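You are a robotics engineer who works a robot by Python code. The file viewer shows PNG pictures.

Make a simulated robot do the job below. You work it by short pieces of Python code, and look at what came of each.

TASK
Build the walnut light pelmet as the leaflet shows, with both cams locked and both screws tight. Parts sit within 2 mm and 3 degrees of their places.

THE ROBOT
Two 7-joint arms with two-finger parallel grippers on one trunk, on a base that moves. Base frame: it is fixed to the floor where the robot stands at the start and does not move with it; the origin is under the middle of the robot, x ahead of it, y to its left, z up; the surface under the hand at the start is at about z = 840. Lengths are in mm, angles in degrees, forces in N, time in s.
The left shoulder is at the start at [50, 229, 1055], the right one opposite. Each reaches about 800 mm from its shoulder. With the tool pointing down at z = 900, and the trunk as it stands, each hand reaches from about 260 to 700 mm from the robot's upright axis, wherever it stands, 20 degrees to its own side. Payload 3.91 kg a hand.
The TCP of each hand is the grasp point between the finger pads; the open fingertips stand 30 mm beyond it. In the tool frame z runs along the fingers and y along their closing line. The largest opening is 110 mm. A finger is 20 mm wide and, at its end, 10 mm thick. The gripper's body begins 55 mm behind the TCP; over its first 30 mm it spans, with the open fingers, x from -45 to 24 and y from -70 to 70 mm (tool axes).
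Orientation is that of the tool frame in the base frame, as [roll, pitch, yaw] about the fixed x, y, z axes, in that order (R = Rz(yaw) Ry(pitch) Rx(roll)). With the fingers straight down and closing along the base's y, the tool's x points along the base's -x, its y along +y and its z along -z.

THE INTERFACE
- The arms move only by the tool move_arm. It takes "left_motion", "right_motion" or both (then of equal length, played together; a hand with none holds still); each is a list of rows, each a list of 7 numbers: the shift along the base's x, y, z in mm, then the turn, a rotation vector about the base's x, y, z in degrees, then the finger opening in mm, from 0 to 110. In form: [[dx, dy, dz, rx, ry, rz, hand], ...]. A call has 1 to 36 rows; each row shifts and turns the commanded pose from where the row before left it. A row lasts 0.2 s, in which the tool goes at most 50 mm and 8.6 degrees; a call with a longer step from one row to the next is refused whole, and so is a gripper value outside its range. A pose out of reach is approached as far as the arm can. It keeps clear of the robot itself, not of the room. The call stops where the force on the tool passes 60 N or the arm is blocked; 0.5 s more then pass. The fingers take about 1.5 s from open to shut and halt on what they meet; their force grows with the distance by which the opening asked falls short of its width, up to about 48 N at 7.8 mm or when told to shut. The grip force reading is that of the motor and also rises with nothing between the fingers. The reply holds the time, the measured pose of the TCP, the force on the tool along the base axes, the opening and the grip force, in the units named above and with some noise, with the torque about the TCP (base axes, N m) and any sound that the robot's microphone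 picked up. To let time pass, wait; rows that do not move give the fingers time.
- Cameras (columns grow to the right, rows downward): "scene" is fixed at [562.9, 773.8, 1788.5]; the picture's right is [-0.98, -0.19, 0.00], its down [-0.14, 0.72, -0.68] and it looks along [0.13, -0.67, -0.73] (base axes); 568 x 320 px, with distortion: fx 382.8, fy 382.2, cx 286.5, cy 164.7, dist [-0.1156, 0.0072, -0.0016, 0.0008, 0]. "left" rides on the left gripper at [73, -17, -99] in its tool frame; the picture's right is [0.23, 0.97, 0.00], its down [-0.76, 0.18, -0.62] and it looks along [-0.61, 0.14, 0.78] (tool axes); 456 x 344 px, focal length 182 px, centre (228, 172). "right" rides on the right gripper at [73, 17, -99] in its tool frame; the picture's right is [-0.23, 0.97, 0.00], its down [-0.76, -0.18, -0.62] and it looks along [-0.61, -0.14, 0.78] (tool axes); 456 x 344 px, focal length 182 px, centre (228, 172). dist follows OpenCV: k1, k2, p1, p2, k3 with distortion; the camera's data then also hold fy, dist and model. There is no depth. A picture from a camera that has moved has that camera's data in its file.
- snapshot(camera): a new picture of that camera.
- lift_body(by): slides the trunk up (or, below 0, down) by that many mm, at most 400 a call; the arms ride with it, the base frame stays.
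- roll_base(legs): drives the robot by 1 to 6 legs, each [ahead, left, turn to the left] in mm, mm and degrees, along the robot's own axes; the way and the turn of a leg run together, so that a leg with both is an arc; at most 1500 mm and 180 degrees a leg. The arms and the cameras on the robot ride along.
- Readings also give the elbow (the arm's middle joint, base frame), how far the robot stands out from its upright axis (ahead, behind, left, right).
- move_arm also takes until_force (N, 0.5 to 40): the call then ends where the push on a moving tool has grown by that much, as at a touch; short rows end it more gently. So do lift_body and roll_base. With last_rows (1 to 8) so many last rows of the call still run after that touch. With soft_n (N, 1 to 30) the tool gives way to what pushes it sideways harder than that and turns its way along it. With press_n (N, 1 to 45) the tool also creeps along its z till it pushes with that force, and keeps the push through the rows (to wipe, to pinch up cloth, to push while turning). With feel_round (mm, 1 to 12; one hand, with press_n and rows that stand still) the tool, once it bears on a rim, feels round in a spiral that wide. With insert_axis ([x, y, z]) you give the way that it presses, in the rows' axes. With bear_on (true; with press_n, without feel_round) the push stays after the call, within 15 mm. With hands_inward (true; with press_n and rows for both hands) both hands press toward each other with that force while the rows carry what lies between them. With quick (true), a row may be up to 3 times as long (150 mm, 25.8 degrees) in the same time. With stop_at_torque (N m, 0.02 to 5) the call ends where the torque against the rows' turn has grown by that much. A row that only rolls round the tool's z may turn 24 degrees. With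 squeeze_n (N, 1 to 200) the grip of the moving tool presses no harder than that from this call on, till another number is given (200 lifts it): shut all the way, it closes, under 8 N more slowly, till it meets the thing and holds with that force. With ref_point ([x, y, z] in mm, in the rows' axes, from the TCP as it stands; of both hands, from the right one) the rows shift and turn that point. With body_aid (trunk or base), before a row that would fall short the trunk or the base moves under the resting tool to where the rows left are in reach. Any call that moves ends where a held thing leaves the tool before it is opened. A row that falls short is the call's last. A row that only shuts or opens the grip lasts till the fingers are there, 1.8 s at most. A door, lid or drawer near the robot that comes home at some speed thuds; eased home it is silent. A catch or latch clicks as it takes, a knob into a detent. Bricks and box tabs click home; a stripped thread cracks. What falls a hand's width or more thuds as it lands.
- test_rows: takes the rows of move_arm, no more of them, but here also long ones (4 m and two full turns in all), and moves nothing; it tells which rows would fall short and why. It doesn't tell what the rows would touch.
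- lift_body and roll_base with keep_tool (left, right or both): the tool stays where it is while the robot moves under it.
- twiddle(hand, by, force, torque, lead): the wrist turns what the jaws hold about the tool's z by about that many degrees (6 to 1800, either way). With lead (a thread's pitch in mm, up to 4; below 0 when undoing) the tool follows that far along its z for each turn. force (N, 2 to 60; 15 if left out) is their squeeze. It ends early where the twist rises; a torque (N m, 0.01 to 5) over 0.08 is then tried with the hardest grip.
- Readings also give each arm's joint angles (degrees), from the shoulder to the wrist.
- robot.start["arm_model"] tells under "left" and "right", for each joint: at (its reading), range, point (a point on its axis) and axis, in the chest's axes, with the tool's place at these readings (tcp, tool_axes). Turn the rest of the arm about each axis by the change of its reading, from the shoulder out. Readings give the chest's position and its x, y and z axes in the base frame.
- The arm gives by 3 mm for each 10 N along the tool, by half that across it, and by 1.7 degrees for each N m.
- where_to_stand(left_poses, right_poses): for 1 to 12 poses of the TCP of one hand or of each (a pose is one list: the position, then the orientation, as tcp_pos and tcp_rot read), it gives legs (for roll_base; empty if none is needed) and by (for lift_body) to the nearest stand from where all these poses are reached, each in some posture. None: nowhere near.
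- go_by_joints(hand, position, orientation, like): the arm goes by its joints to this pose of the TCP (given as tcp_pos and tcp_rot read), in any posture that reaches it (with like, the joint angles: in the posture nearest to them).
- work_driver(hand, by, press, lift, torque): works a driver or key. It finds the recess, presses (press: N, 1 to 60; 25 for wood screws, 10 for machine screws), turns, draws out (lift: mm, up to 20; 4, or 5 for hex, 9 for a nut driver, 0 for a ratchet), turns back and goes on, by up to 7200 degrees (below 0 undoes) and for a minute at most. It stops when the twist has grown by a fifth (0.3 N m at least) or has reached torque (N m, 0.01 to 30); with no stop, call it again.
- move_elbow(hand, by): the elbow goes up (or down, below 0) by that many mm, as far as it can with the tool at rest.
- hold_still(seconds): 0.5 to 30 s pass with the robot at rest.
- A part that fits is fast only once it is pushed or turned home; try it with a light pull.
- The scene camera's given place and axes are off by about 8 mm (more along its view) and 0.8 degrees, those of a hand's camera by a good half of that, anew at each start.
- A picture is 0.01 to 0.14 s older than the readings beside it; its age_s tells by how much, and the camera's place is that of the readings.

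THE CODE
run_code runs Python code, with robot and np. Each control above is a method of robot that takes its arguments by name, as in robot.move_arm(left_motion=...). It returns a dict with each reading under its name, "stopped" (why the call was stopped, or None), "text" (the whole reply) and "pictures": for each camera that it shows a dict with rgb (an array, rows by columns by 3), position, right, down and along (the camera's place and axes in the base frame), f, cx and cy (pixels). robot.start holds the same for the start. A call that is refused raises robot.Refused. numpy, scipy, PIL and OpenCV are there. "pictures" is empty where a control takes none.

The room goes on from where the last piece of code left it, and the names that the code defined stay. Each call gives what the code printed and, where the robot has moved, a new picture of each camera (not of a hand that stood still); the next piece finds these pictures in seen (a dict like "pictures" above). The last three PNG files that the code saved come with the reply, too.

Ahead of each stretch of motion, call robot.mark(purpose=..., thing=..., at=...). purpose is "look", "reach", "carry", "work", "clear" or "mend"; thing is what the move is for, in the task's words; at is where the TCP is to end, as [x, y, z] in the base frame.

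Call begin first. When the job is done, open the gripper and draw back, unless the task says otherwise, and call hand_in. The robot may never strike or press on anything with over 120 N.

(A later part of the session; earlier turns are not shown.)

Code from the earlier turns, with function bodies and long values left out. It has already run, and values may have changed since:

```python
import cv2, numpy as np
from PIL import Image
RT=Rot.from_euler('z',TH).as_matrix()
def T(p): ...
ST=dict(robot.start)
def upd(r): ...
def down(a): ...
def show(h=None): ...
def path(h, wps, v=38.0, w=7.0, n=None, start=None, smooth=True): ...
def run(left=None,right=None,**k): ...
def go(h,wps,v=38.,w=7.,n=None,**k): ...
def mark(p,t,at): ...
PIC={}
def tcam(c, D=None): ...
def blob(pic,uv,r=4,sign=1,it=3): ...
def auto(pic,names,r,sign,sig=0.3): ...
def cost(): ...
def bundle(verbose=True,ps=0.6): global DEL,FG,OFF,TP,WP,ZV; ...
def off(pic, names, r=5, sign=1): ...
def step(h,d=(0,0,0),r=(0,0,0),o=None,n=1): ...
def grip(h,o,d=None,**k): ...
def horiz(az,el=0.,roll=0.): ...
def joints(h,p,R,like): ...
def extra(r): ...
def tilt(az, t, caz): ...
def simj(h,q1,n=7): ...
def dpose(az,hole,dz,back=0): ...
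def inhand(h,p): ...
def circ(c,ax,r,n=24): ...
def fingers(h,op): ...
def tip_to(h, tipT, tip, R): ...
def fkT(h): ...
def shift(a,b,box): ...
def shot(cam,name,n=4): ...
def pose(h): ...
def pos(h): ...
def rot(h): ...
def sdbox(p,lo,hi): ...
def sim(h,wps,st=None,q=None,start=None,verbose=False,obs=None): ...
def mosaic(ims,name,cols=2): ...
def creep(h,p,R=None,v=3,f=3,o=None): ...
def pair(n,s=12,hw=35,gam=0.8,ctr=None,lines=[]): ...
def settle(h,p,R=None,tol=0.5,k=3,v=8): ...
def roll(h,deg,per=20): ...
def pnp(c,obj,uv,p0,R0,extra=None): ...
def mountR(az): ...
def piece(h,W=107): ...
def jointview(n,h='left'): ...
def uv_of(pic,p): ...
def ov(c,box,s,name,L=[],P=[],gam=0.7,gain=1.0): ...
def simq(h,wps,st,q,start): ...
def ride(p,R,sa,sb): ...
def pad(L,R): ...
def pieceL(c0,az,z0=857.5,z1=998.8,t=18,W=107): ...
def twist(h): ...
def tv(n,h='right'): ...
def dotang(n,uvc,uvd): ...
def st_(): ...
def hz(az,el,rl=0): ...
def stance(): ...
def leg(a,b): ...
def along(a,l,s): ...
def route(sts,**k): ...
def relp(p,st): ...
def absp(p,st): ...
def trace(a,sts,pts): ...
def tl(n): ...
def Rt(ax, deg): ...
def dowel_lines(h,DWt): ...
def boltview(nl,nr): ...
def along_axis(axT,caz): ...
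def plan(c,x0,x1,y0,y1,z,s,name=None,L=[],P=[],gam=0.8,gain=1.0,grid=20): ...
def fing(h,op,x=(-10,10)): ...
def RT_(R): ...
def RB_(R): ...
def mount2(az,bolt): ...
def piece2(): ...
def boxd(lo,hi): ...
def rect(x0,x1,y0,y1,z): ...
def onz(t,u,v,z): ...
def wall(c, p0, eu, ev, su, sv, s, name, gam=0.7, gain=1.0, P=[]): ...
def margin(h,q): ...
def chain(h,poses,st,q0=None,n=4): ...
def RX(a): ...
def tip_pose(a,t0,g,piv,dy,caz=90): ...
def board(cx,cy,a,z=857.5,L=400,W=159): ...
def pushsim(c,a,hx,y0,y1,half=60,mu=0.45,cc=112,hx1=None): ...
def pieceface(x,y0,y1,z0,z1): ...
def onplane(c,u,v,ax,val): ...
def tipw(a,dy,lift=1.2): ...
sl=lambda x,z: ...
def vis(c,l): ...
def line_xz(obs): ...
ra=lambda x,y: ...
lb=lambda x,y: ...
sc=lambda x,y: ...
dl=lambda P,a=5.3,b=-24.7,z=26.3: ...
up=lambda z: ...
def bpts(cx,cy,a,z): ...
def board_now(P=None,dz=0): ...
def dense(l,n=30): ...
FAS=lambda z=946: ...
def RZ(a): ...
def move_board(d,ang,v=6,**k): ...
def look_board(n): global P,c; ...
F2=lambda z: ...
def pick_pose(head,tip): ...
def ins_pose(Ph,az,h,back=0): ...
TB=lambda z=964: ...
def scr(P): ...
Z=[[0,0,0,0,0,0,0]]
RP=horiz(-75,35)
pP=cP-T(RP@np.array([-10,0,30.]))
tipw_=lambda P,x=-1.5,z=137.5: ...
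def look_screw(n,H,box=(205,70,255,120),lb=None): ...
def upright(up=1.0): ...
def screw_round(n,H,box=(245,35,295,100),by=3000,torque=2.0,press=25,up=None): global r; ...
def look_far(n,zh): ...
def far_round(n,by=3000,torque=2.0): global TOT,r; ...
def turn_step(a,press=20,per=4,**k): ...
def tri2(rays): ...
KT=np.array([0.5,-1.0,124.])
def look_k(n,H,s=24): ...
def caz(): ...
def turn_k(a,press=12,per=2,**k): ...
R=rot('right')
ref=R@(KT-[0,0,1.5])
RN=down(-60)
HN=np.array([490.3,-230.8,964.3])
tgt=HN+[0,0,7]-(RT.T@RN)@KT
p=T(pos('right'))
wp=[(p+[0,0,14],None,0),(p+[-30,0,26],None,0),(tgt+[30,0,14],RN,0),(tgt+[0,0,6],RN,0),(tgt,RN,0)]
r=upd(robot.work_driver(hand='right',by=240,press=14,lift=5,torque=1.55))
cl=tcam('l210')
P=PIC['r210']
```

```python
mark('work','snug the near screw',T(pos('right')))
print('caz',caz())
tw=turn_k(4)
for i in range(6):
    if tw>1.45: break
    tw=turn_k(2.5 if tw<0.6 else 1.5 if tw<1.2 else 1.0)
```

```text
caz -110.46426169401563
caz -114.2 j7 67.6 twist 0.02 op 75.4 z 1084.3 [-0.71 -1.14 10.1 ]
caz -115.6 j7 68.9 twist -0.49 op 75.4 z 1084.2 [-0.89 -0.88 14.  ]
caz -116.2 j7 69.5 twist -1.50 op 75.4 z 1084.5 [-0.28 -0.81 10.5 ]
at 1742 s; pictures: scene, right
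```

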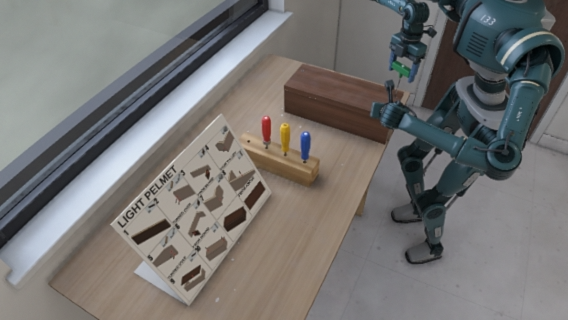

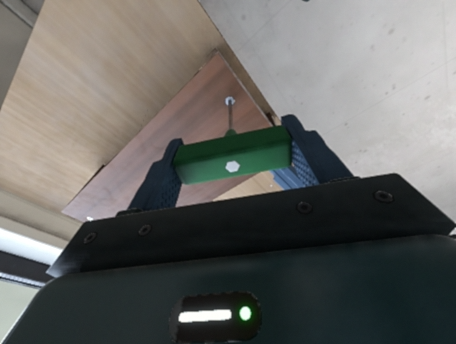

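```python
tw=turn_k(0.6)
print([k for k in ST if 'sound' in k.lower() or 'heard' in k.lower()])
```

```text
caz -116.4 j7 70.2 twist -1.97 op 75.4 z 1084.8 [ 0.74 -0.41 10.3 ]
[]
at 1742 s; pictures: scene
```

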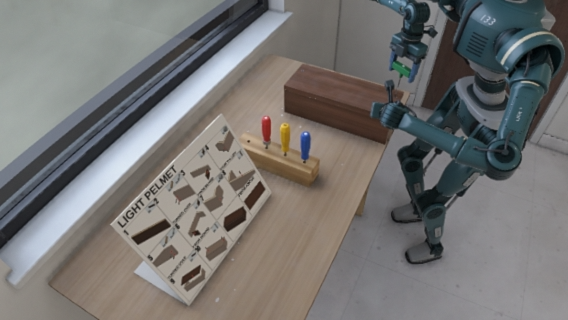

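```python
mark('clear','near screw and top board',T(pos('right'))+[0,0,14])
R=rot('right'); ref=R@(KT-[0,0,1.5])
r=run(right=[[0,0,0.5]+[float(x) for x in -R[:,2]*2.9]+[0]]*2+Z,ref_point=[float(x) for x in ref])
print('twist',twist('right'),caz(),T(ST['right_ft_force']))
p=T(pos('right'))
if abs(twist('right'))<0.25:
    r=go('right',[(p+[0,0,16],None,0)],v=6)
show('right')
shot('right','r211',n=12); shot('left','l211',n=12)
ov(tcam('l211'),(245,55,285,100),18,'c.png')
a=stance(); pr,Rr=ride([861,147,1127],RT.T@down(0),[237,184,12.4,1232],list(a)+[1232]); print(pr,Rr[:,0])
wpR=[(T(pos('right'))+[15,0,25],None,0),((650,-225,1130),down(-45),0),(pr,RT@Rr,0)]
wpL=[(pP+[0,3,25],RP,0),((425,-25,1068),RP,0)]
sim('right',wpR); sim('left',wpL)
Lr,Rw=pad(path('left',wpL,v=25),path('right',wpR,v=34,w=7.5)); print(len(Lr),robot.test_rows(left_motion=Lr,right_motion=Rw)['text'][:200])
```

```text
twist 0.0010178475495091098 -114.1623417820214 [-0.98 -0.91 10.3 ]
right T [ 486.3  -231.63 1095.86] z [0.015, 0.019, -1.0] x [-0.408, -0.913, -0.024] op 75.4 gf 47.7 F [ 0.64  0.29 -0.8 ] M [0.01, 0.01, 0.0]
    j [90.9, 15.7, -80.4, 115.2, 93.7, -98.3, 67.8] elbow [ 675.26 -461.11 1238.4 ]
base T [ 219.61 -412.54] hd 33.9 chest z 1231.7 t 1744.4 stopped None
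[ 813.76 -218.27 1127.  ] [0.93 0.37 0.  ]
right end q [  94.18   20.28  -79.72   54.28   86.33 -101.81 -133.62] el [ 684.63 -483.21 1256.97] err 0 near: {}
left end q [ 55.72  65.13 -56.93 103.15 -49.61  80.69 -77.96] el [  85.39  103.5  1158.7 ] err 0 near: {}
21 every row is in reach
at 1744 s; pictures: scene, right, c.png
```

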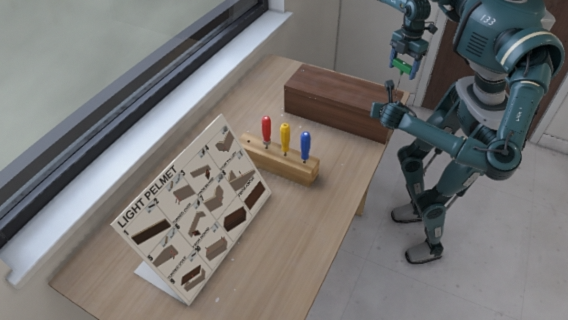

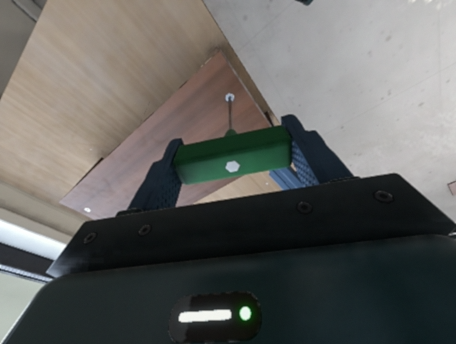

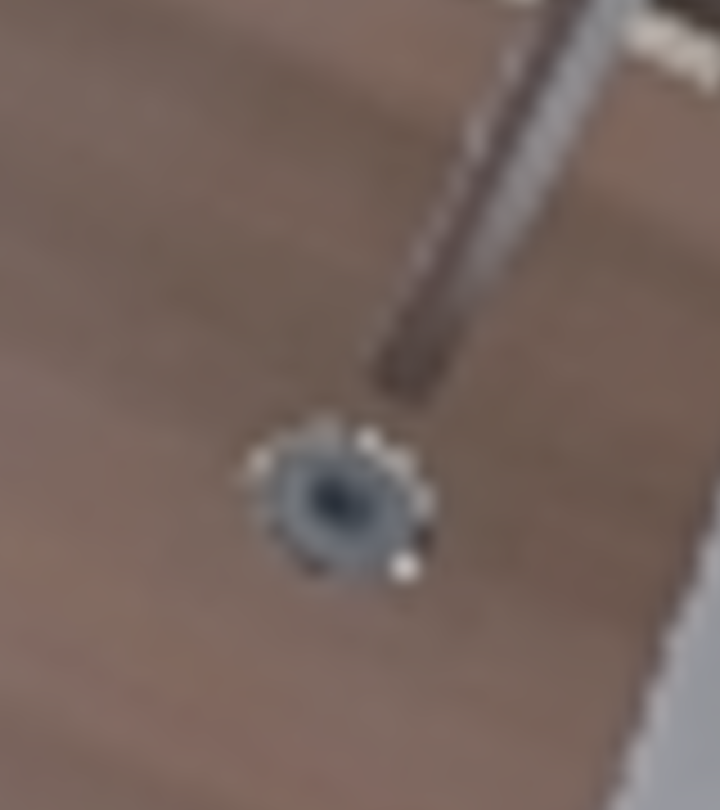

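```python
mark('carry','green T hex key back to its block',pr)
r=run(left=Lr,right=Rw)
show()
shot('right','r212',n=12); shot('left','l212',n=12); shot('scene','s212',n=16)
c=tcam('r212'); cl=tcam('l212'); cs=tcam('s212')
ov(c,(120,10,290,130),7,'a.png',L=[circ([848.3,-227,964],[0,0,1],5.5)])
ov(cl,(0,0,270,170),5,'b.png')
ov(cs,(270,50,420,155),9,'c.png')
```

```text
left T [ 422.79  -24.59 1050.29] z [0.195, -0.776, -0.6] x [0.171, -0.576, 0.799] op 0.2 gf 34.9 F [ 0.66 -0.85  0.  ] M [-0.02, 0.05, 0.0]
    j [55.2, 65.0, -58.7, 102.5, -51.8, 80.5, -78.6] elbow [  84.35   99.89 1156.7 ]
right T [ 814.73 -218.29 1129.54] z [0.004, -0.001, -1.0] x [0.93, 0.366, 0.003] op 75.4 gf 47.6 F [ 0.44  0.65 -0.8 ] M [0.0, -0.01, -0.03]
    j [94.3, 19.4, -79.8, 53.0, 86.0, -101.7, -134.2] elbow [ 683.91 -482.13 1258.  ]
base T [ 219.61 -412.54] hd 33.9 chest z 1233.6 t 1749.7 stopped None
at 1750 s; pictures: scene, right, left, a.png, b.png, c.png
```

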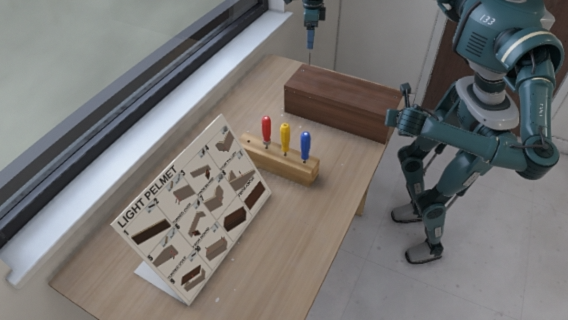

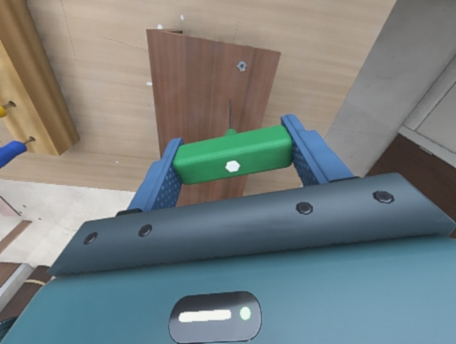

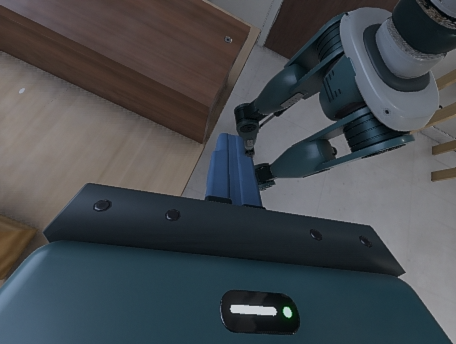

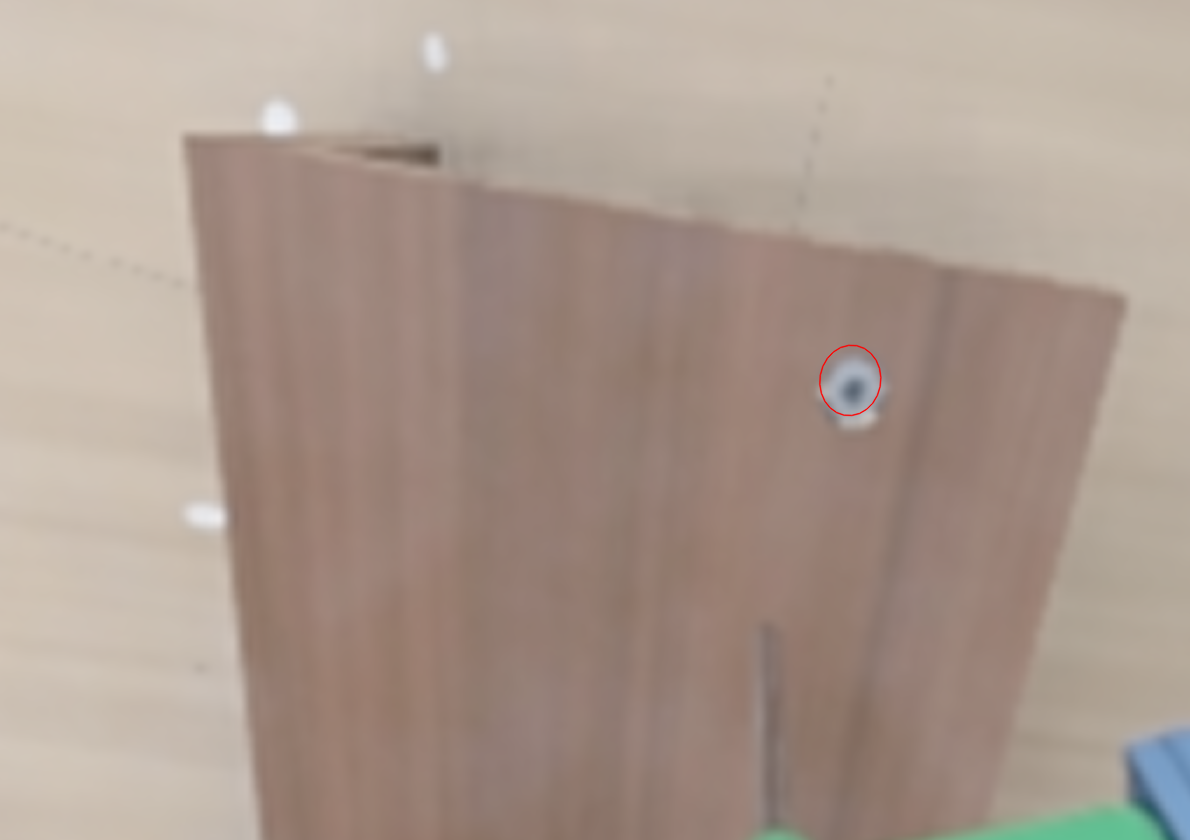

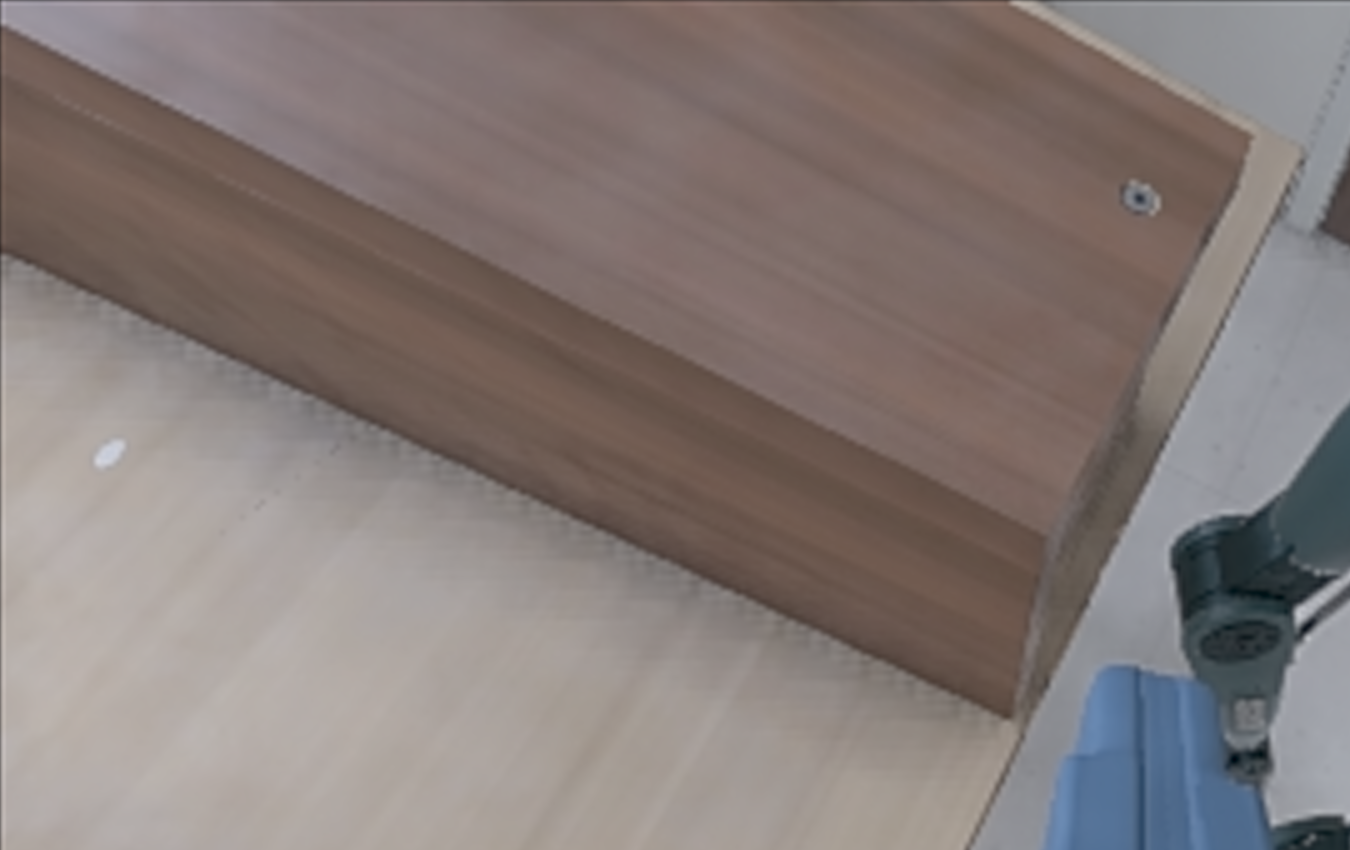

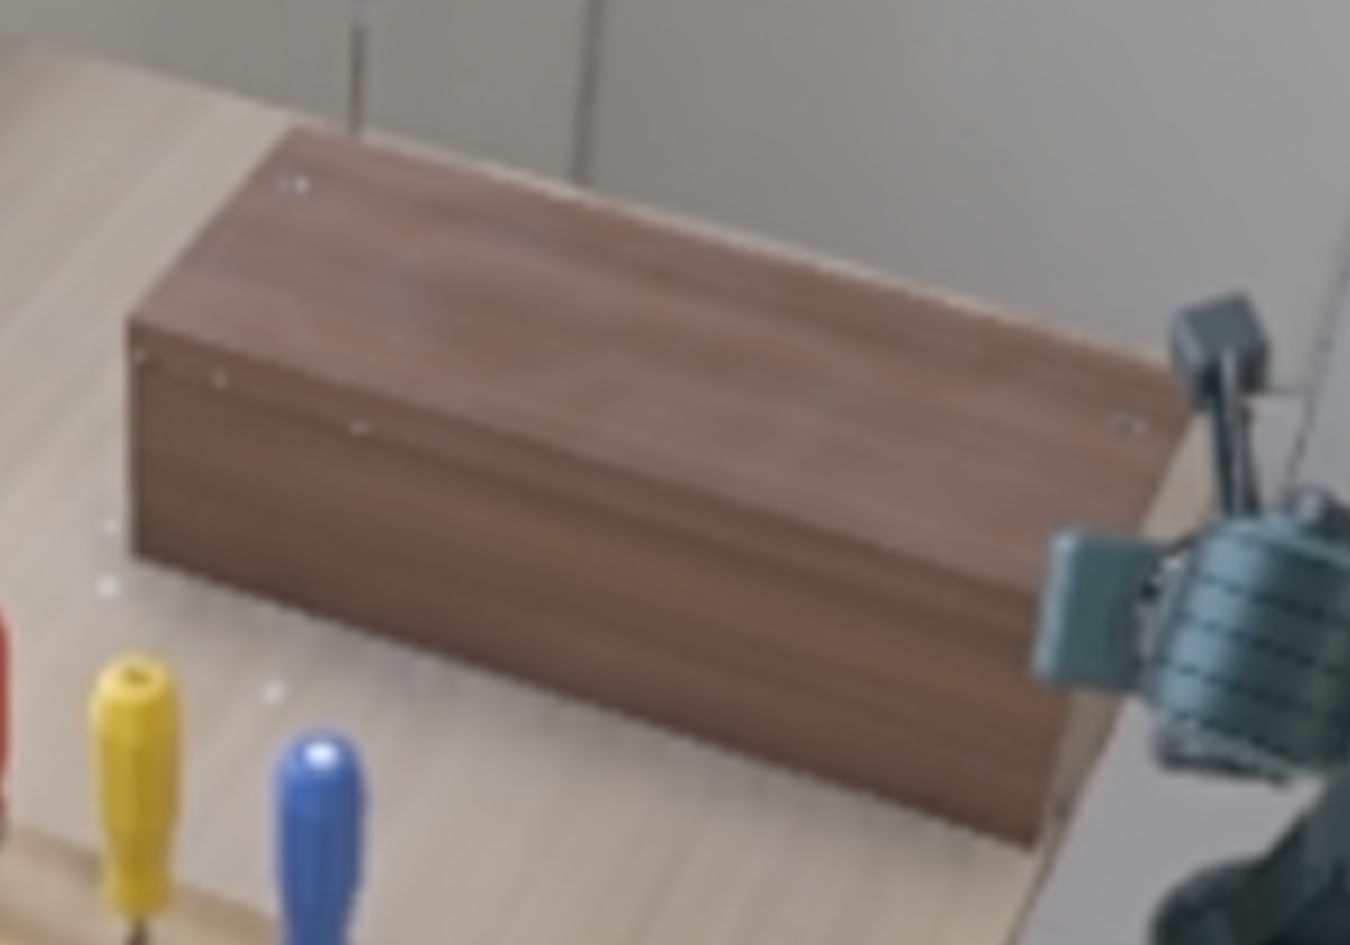

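```python
a=stance()
trace(a,[(200,-150,20),(237,184,12.4)],[relp(T(pos('right')),a),relp(T(pos('left')),a)])
mark('carry','green T hex key back to its block',(861,147,1127))
r=route([(200,-150,20),(237,180,12.4)])
show()
shot('right','r213',n=12); shot('scene','s213',n=12)
c=tcam('r213'); ov(c,(170,40,300,200),6,'a.png',L=[circ([861.5,148,907.5],[0,0,1],4)])
```

```text
[ 209. -347.   30.] [[815.0, -190.0], [435.0, 27.0]]
[ 202. -282.   27.] [[816.0, -161.0], [450.0, 79.0]]
[ 199. -216.   23.] [[819.0, -133.0], [469.0, 129.0]]
[ 200. -150.   20.] [[824.0, -104.0], [490.0, 178.0]]
[205. -66.  18.] [[831.0, -41.0], [506.0, 252.0]]
[213.  18.  16.] [[839.0, 22.0], [524.0, 325.0]]
[224. 101.  14.] [[849.0, 84.0], [545.0, 398.0]]
[237. 184.  12.] [[862.0, 147.0], [568.0, 470.0]]
left T [ 570.79  467.53 1050.53] z [-0.103, -0.793, -0.6] x [-0.053, -0.598, 0.799] op 0.2 gf 34.8 F [-0.12  0.07 -0.5 ] M [0.03, -0.0, 0.0]
    j [55.2, 65.0, -58.7, 102.5, -51.8, 80.5, -78.6] elbow [ 301.14  708.91 1157.6 ]
right T [ 864.63  144.09 1130.29] z [0.002, -0.003, -1.0] x [1.0, -0.001, 0.002] op 75.4 gf 47.5 F [ 0.4 -0.3 -0.9] M [-0.0, -0.02, 0.0]
    j [94.3, 19.4, -79.8, 52.9, 86.0, -101.7, -134.2] elbow [ 646.51  -53.18 1257.7 ]
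base T [238.97 179.69] hd 12.4 chest z 1232.8 t 1755.4 stopped None
at 1755 s; pictures: scene, right, left, a.png
```

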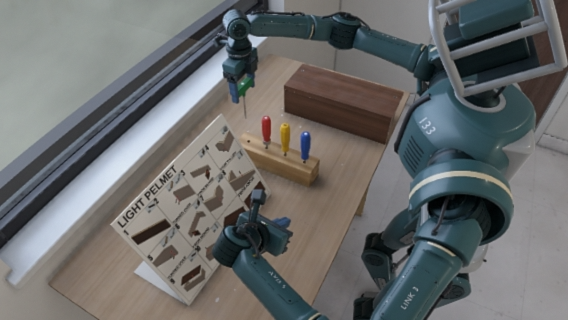

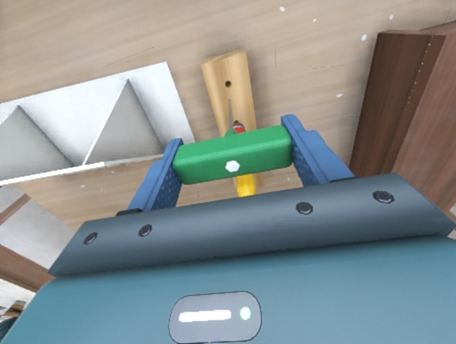

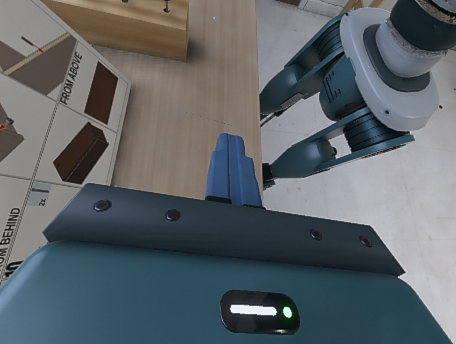

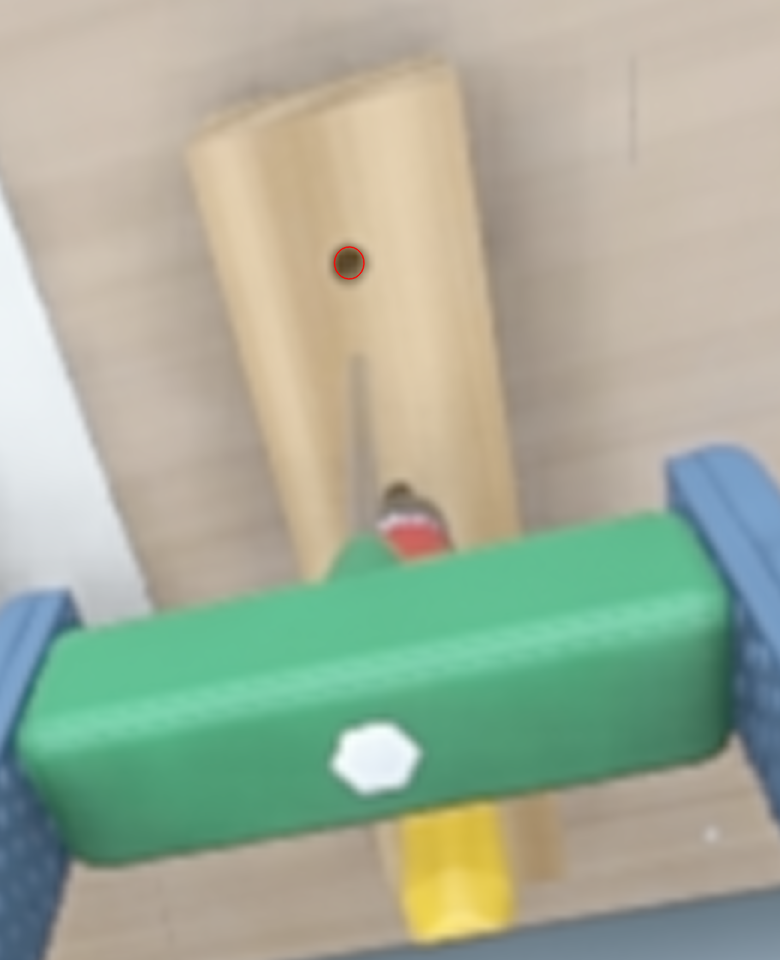

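```python
mark('carry','green T hex key back into its hole',(861,147,969))
r=go('right',[((861,147,1060),down(0),0),((861,147,1038),down(0),0)],v=22)
show('right')
t,zz=look_k(214,[861.5,148,907.5])
```

```text
right T [ 858.84  148.94 1036.7 ] z [0.001, -0.004, -1.0] x [1.0, -0.003, 0.001] op 75.4 gf 47.4 F [-0.92  0.67 -1.  ] M [0.01, 0.01, 0.02]
    j [84.9, 21.3, -80.8, 57.8, 81.9, -93.7, -131.7] elbow [ 645.85  -61.61 1206.9 ]
base T [238.98 180.01] hd 12.4 chest z 1233.6 t 1757.0 stopped None
tip [859.44 149.49 912.69] zz 129.19566821611784
at 1757 s; pictures: scene, right, a.png
```

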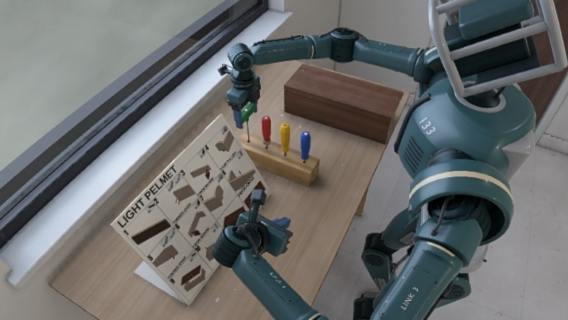

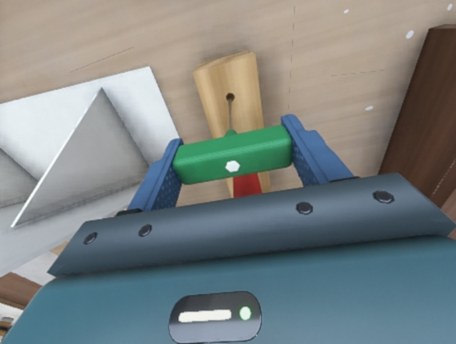

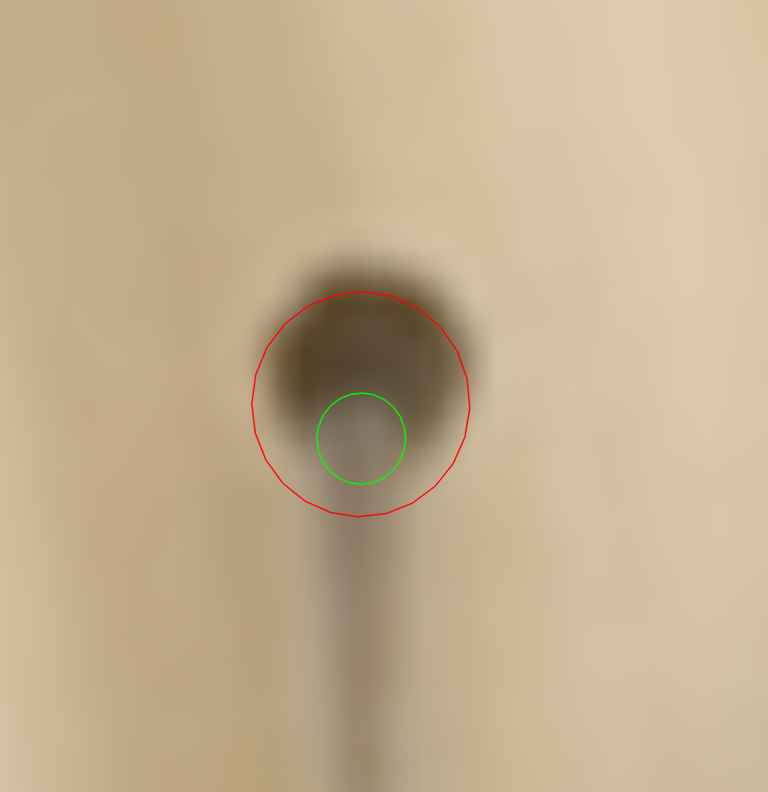

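```python
p=T(pos('right'))
r=go('right',[(p+[1.2,-0.6,-4],None,0),((p[0]+1.4,p[1]-0.8,968.5),None,0)],v=6,until_force=5)
show('right')
shot('right','r215',n=8); ov(tcam('r215'),(130,60,330,210),5,'a.png')
```

```text
right T [862.33 146.79 968.36] z [0.003, -0.005, -1.0] x [1.0, -0.001, 0.003] op 75.4 gf 47.8 F [ 0.03 -0.1  -0.8 ] M [0.02, -0.01, -0.01]
    j [79.5, 20.1, -83.5, 54.3, 80.1, -86.6, -133.6] elbow [ 640.05  -56.01 1180.3 ]
base T [239.01 179.91] hd 12.4 chest z 1233.1 t 1760.3 stopped None
at 1760 s; pictures: scene, right, a.png
```

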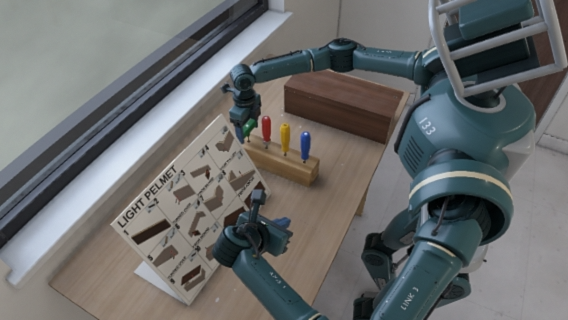

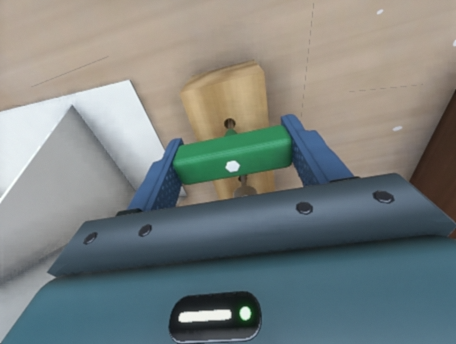

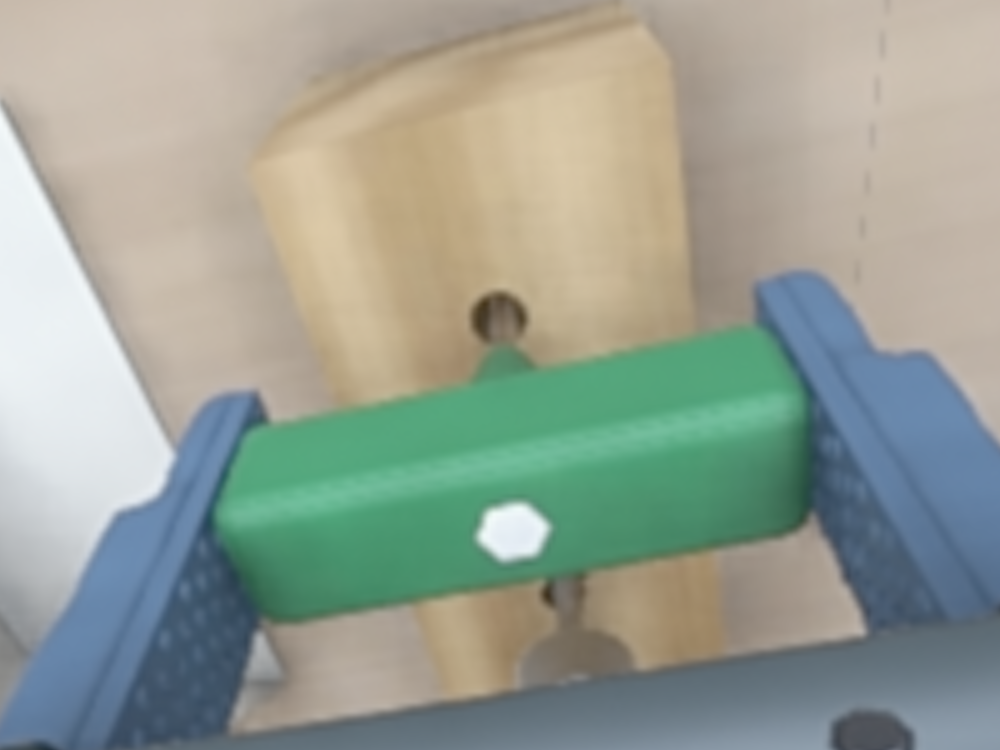

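```python
p=T(pos('right')); pl=T(pos('left'))
mark('clear','green T hex key',(740,60,1125))
grip('right',92)
Rw=path('right',[((p[0],p[1],1030),None,92),((p[0],p[1]-3,1090),None,92),((820,110,1120),None,92),((740,60,1125),None,92)],v=28)
Lr=path('left',[(pl+[-25,0,15],None,80)],v=10,n=len(Rw))
Lr,Rw=pad(Lr,Rw)
r=run(left=Lr,right=Rw)
show()
shot('right','r216',n=10); shot('left','l216',n=10); shot('scene','s216',n=16)
Image.fromarray(np.clip(PIC['s216']['rgb'],0,255).astype(np.uint8)).resize((1420,800),Image.BICUBIC).save('a.png')
ov(tcam('s216'),(225,50,420,195),7,'b.png')
print([k for k in PIC if k.startswith('s')][:6])
```

```text
left T [ 545.32  468.18 1064.93] z [-0.099, -0.793, -0.601] x [-0.052, -0.599, 0.799] op 79.8 gf 0.0 F [-0.32  0.01  0.1 ] M [0.02, -0.02, 0.01]
    j [53.8, 69.9, -57.5, 108.3, -49.9, 79.1, -78.0] elbow [ 276.63  716.12 1173.2 ]
right T [ 739.85   60.43 1124.73] z [0.003, -0.003, -1.0] x [1.0, -0.004, 0.003] op 92.5 gf 0.1 F [-0.6  -0.07 -0.1 ] M [0.01, -0.01, 0.0]
    j [89.1, 47.5, -74.5, 100.4, 91.9, -104.8, -114.5] elbow [ 600.73 -194.83 1238.1 ]
base T [238.98 180.01] hd 12.4 chest z 1236.1 t 1763.8 stopped None
['s116', 's120', 's122', 's130', 's132', 's133']
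at 1764 s; pictures: scene, right, left, a.png, b.png
```

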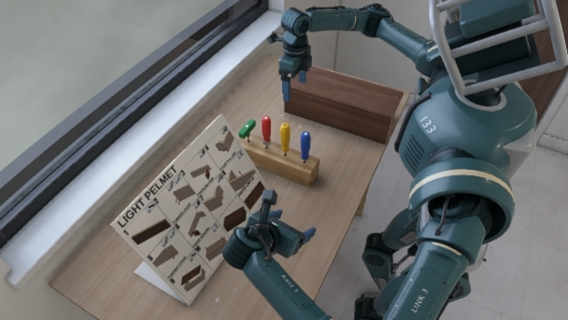

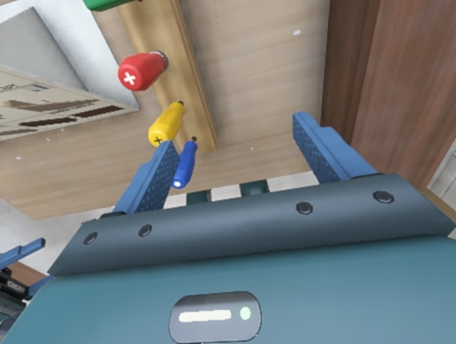

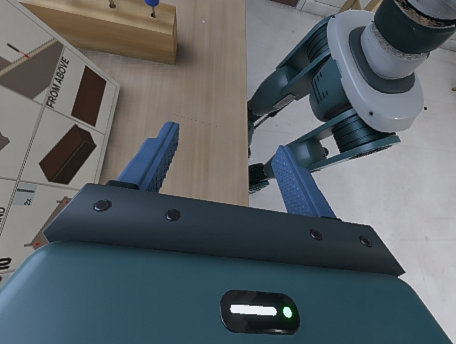

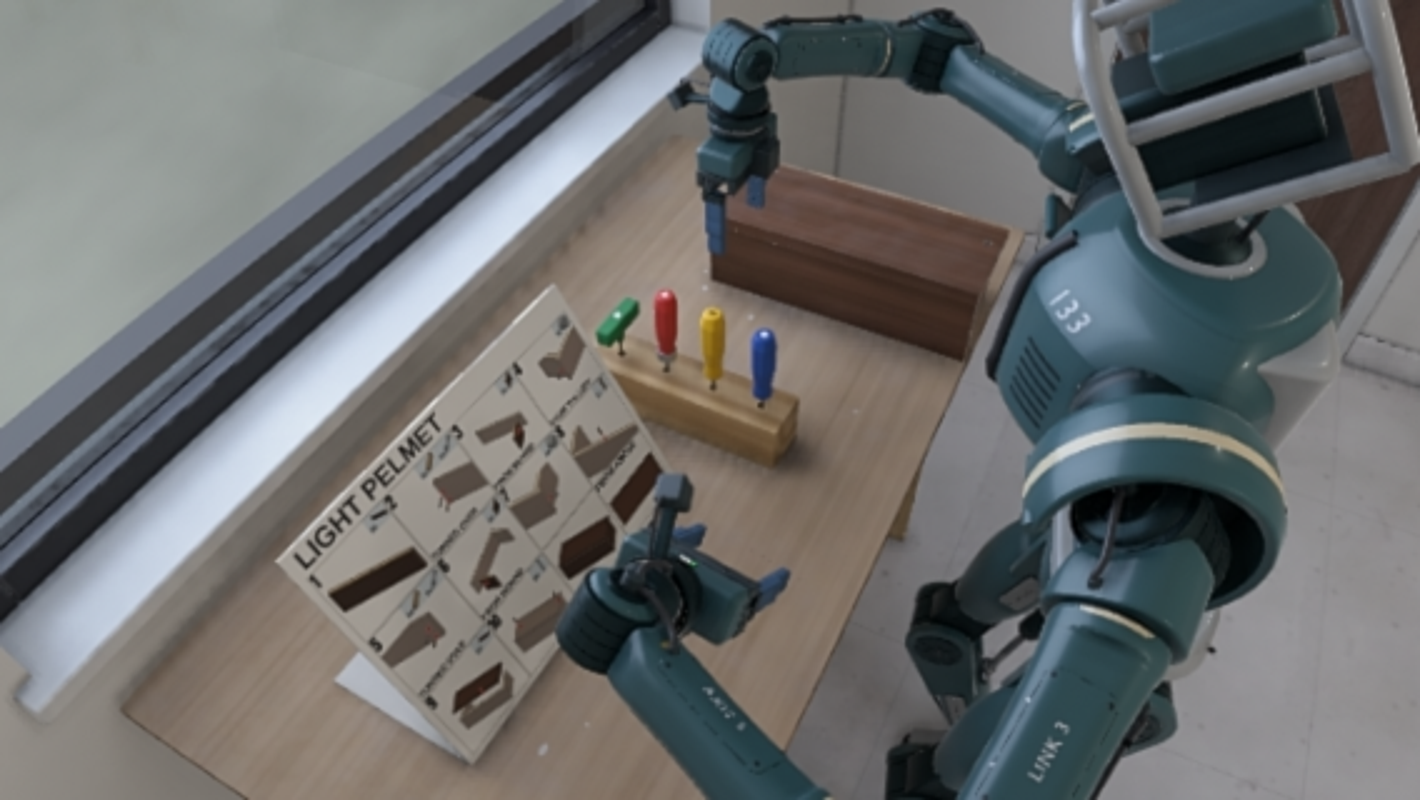

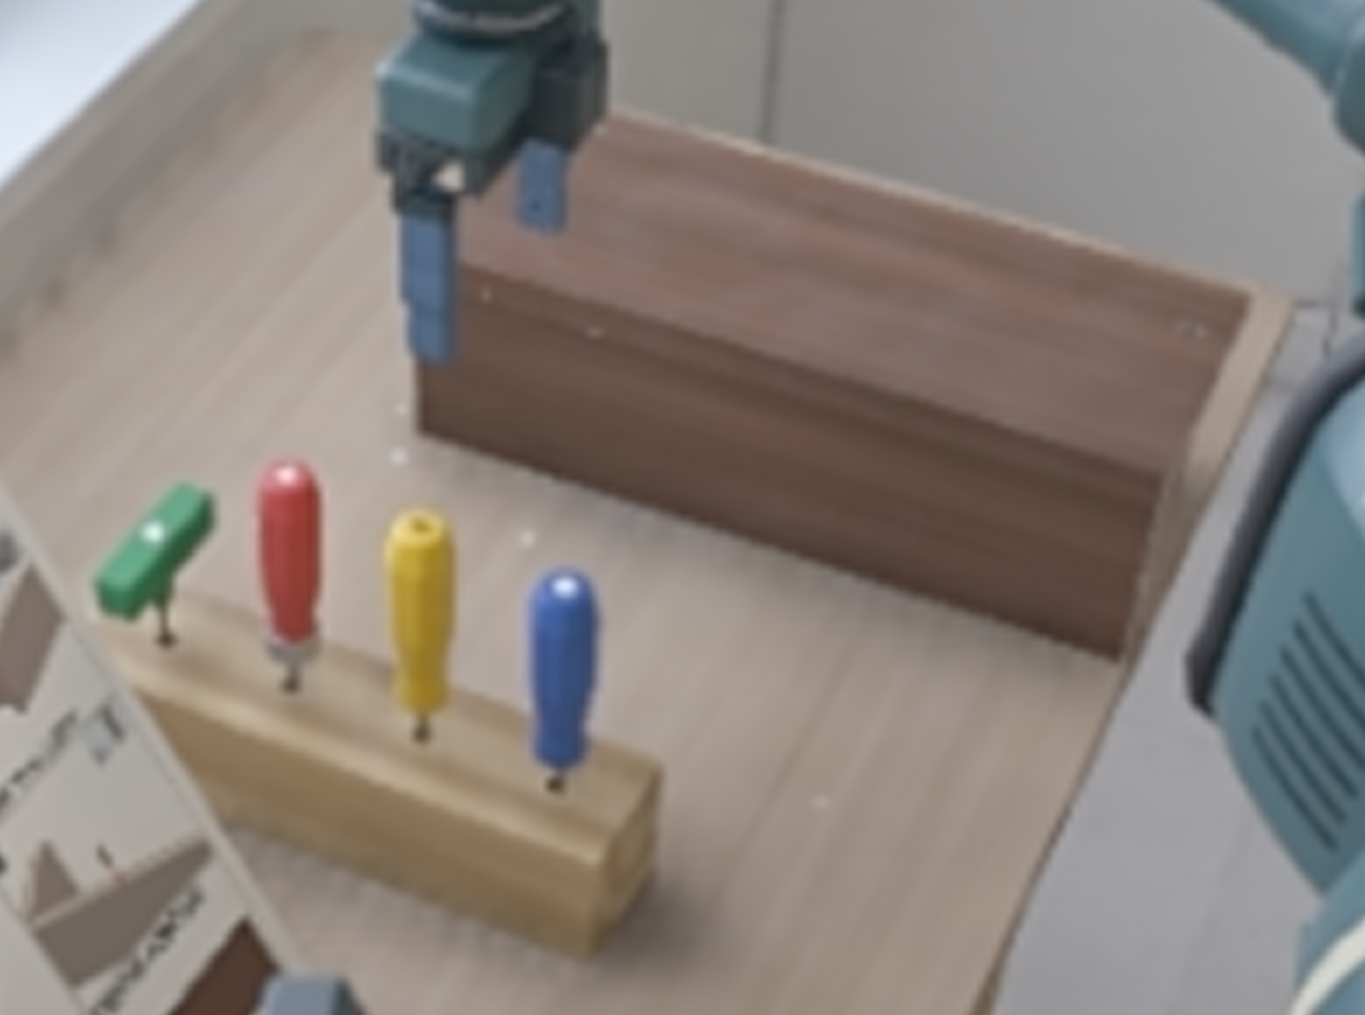

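```python
s0=np.asarray(robot.start['pictures']['scene']['rgb']).astype(np.uint8); s1=np.clip(PIC['s216']['rgb'],0,255).astype(np.uint8)
f=lambda s:np.array(Image.fromarray(s[40:315,90:420]).resize((825,688),Image.BICUBIC))
Image.fromarray(np.hstack([f(s0),f(s1)])).save('a.png')
```

```text
at 1764 s; pictures: a.png
```

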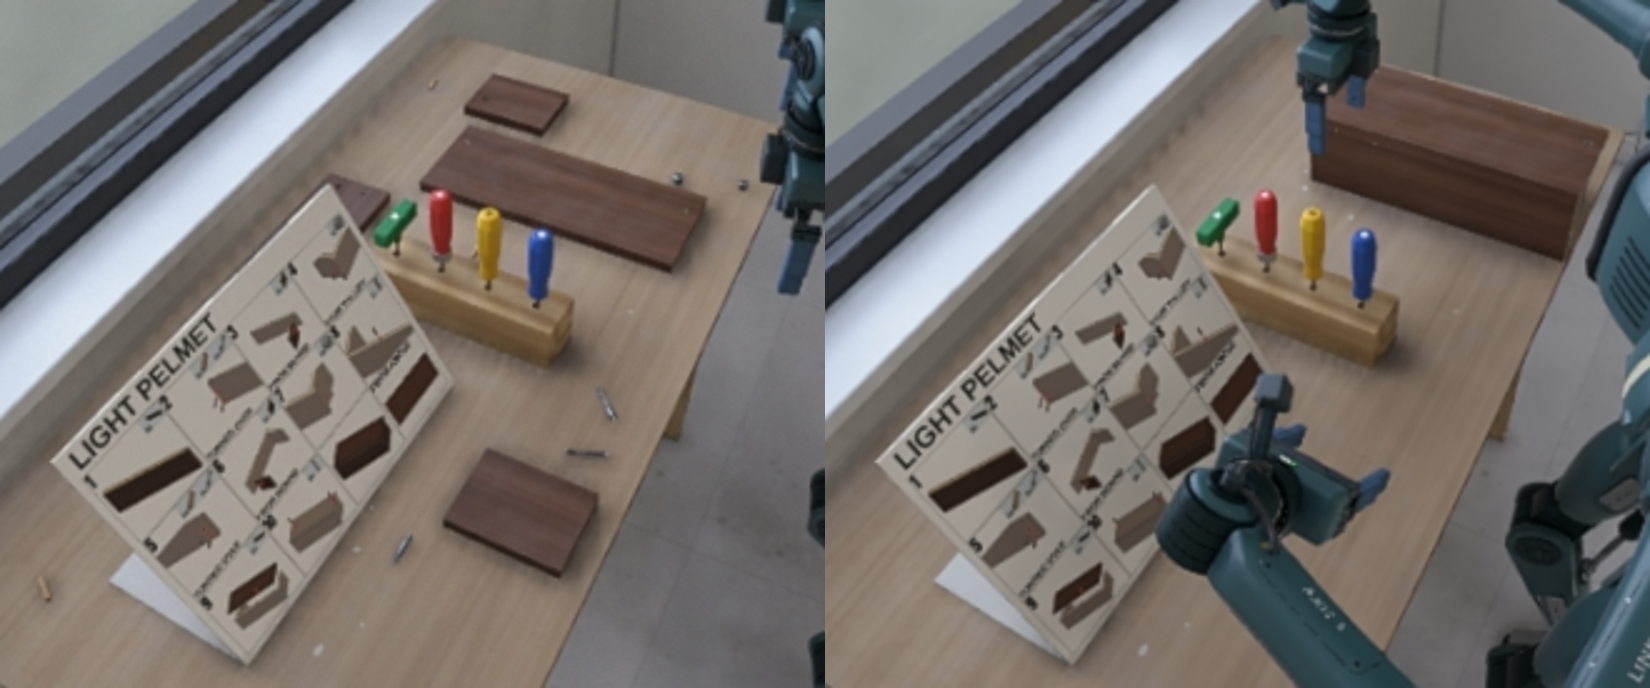

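Request:
hand_in()

```text
Handed in.
```

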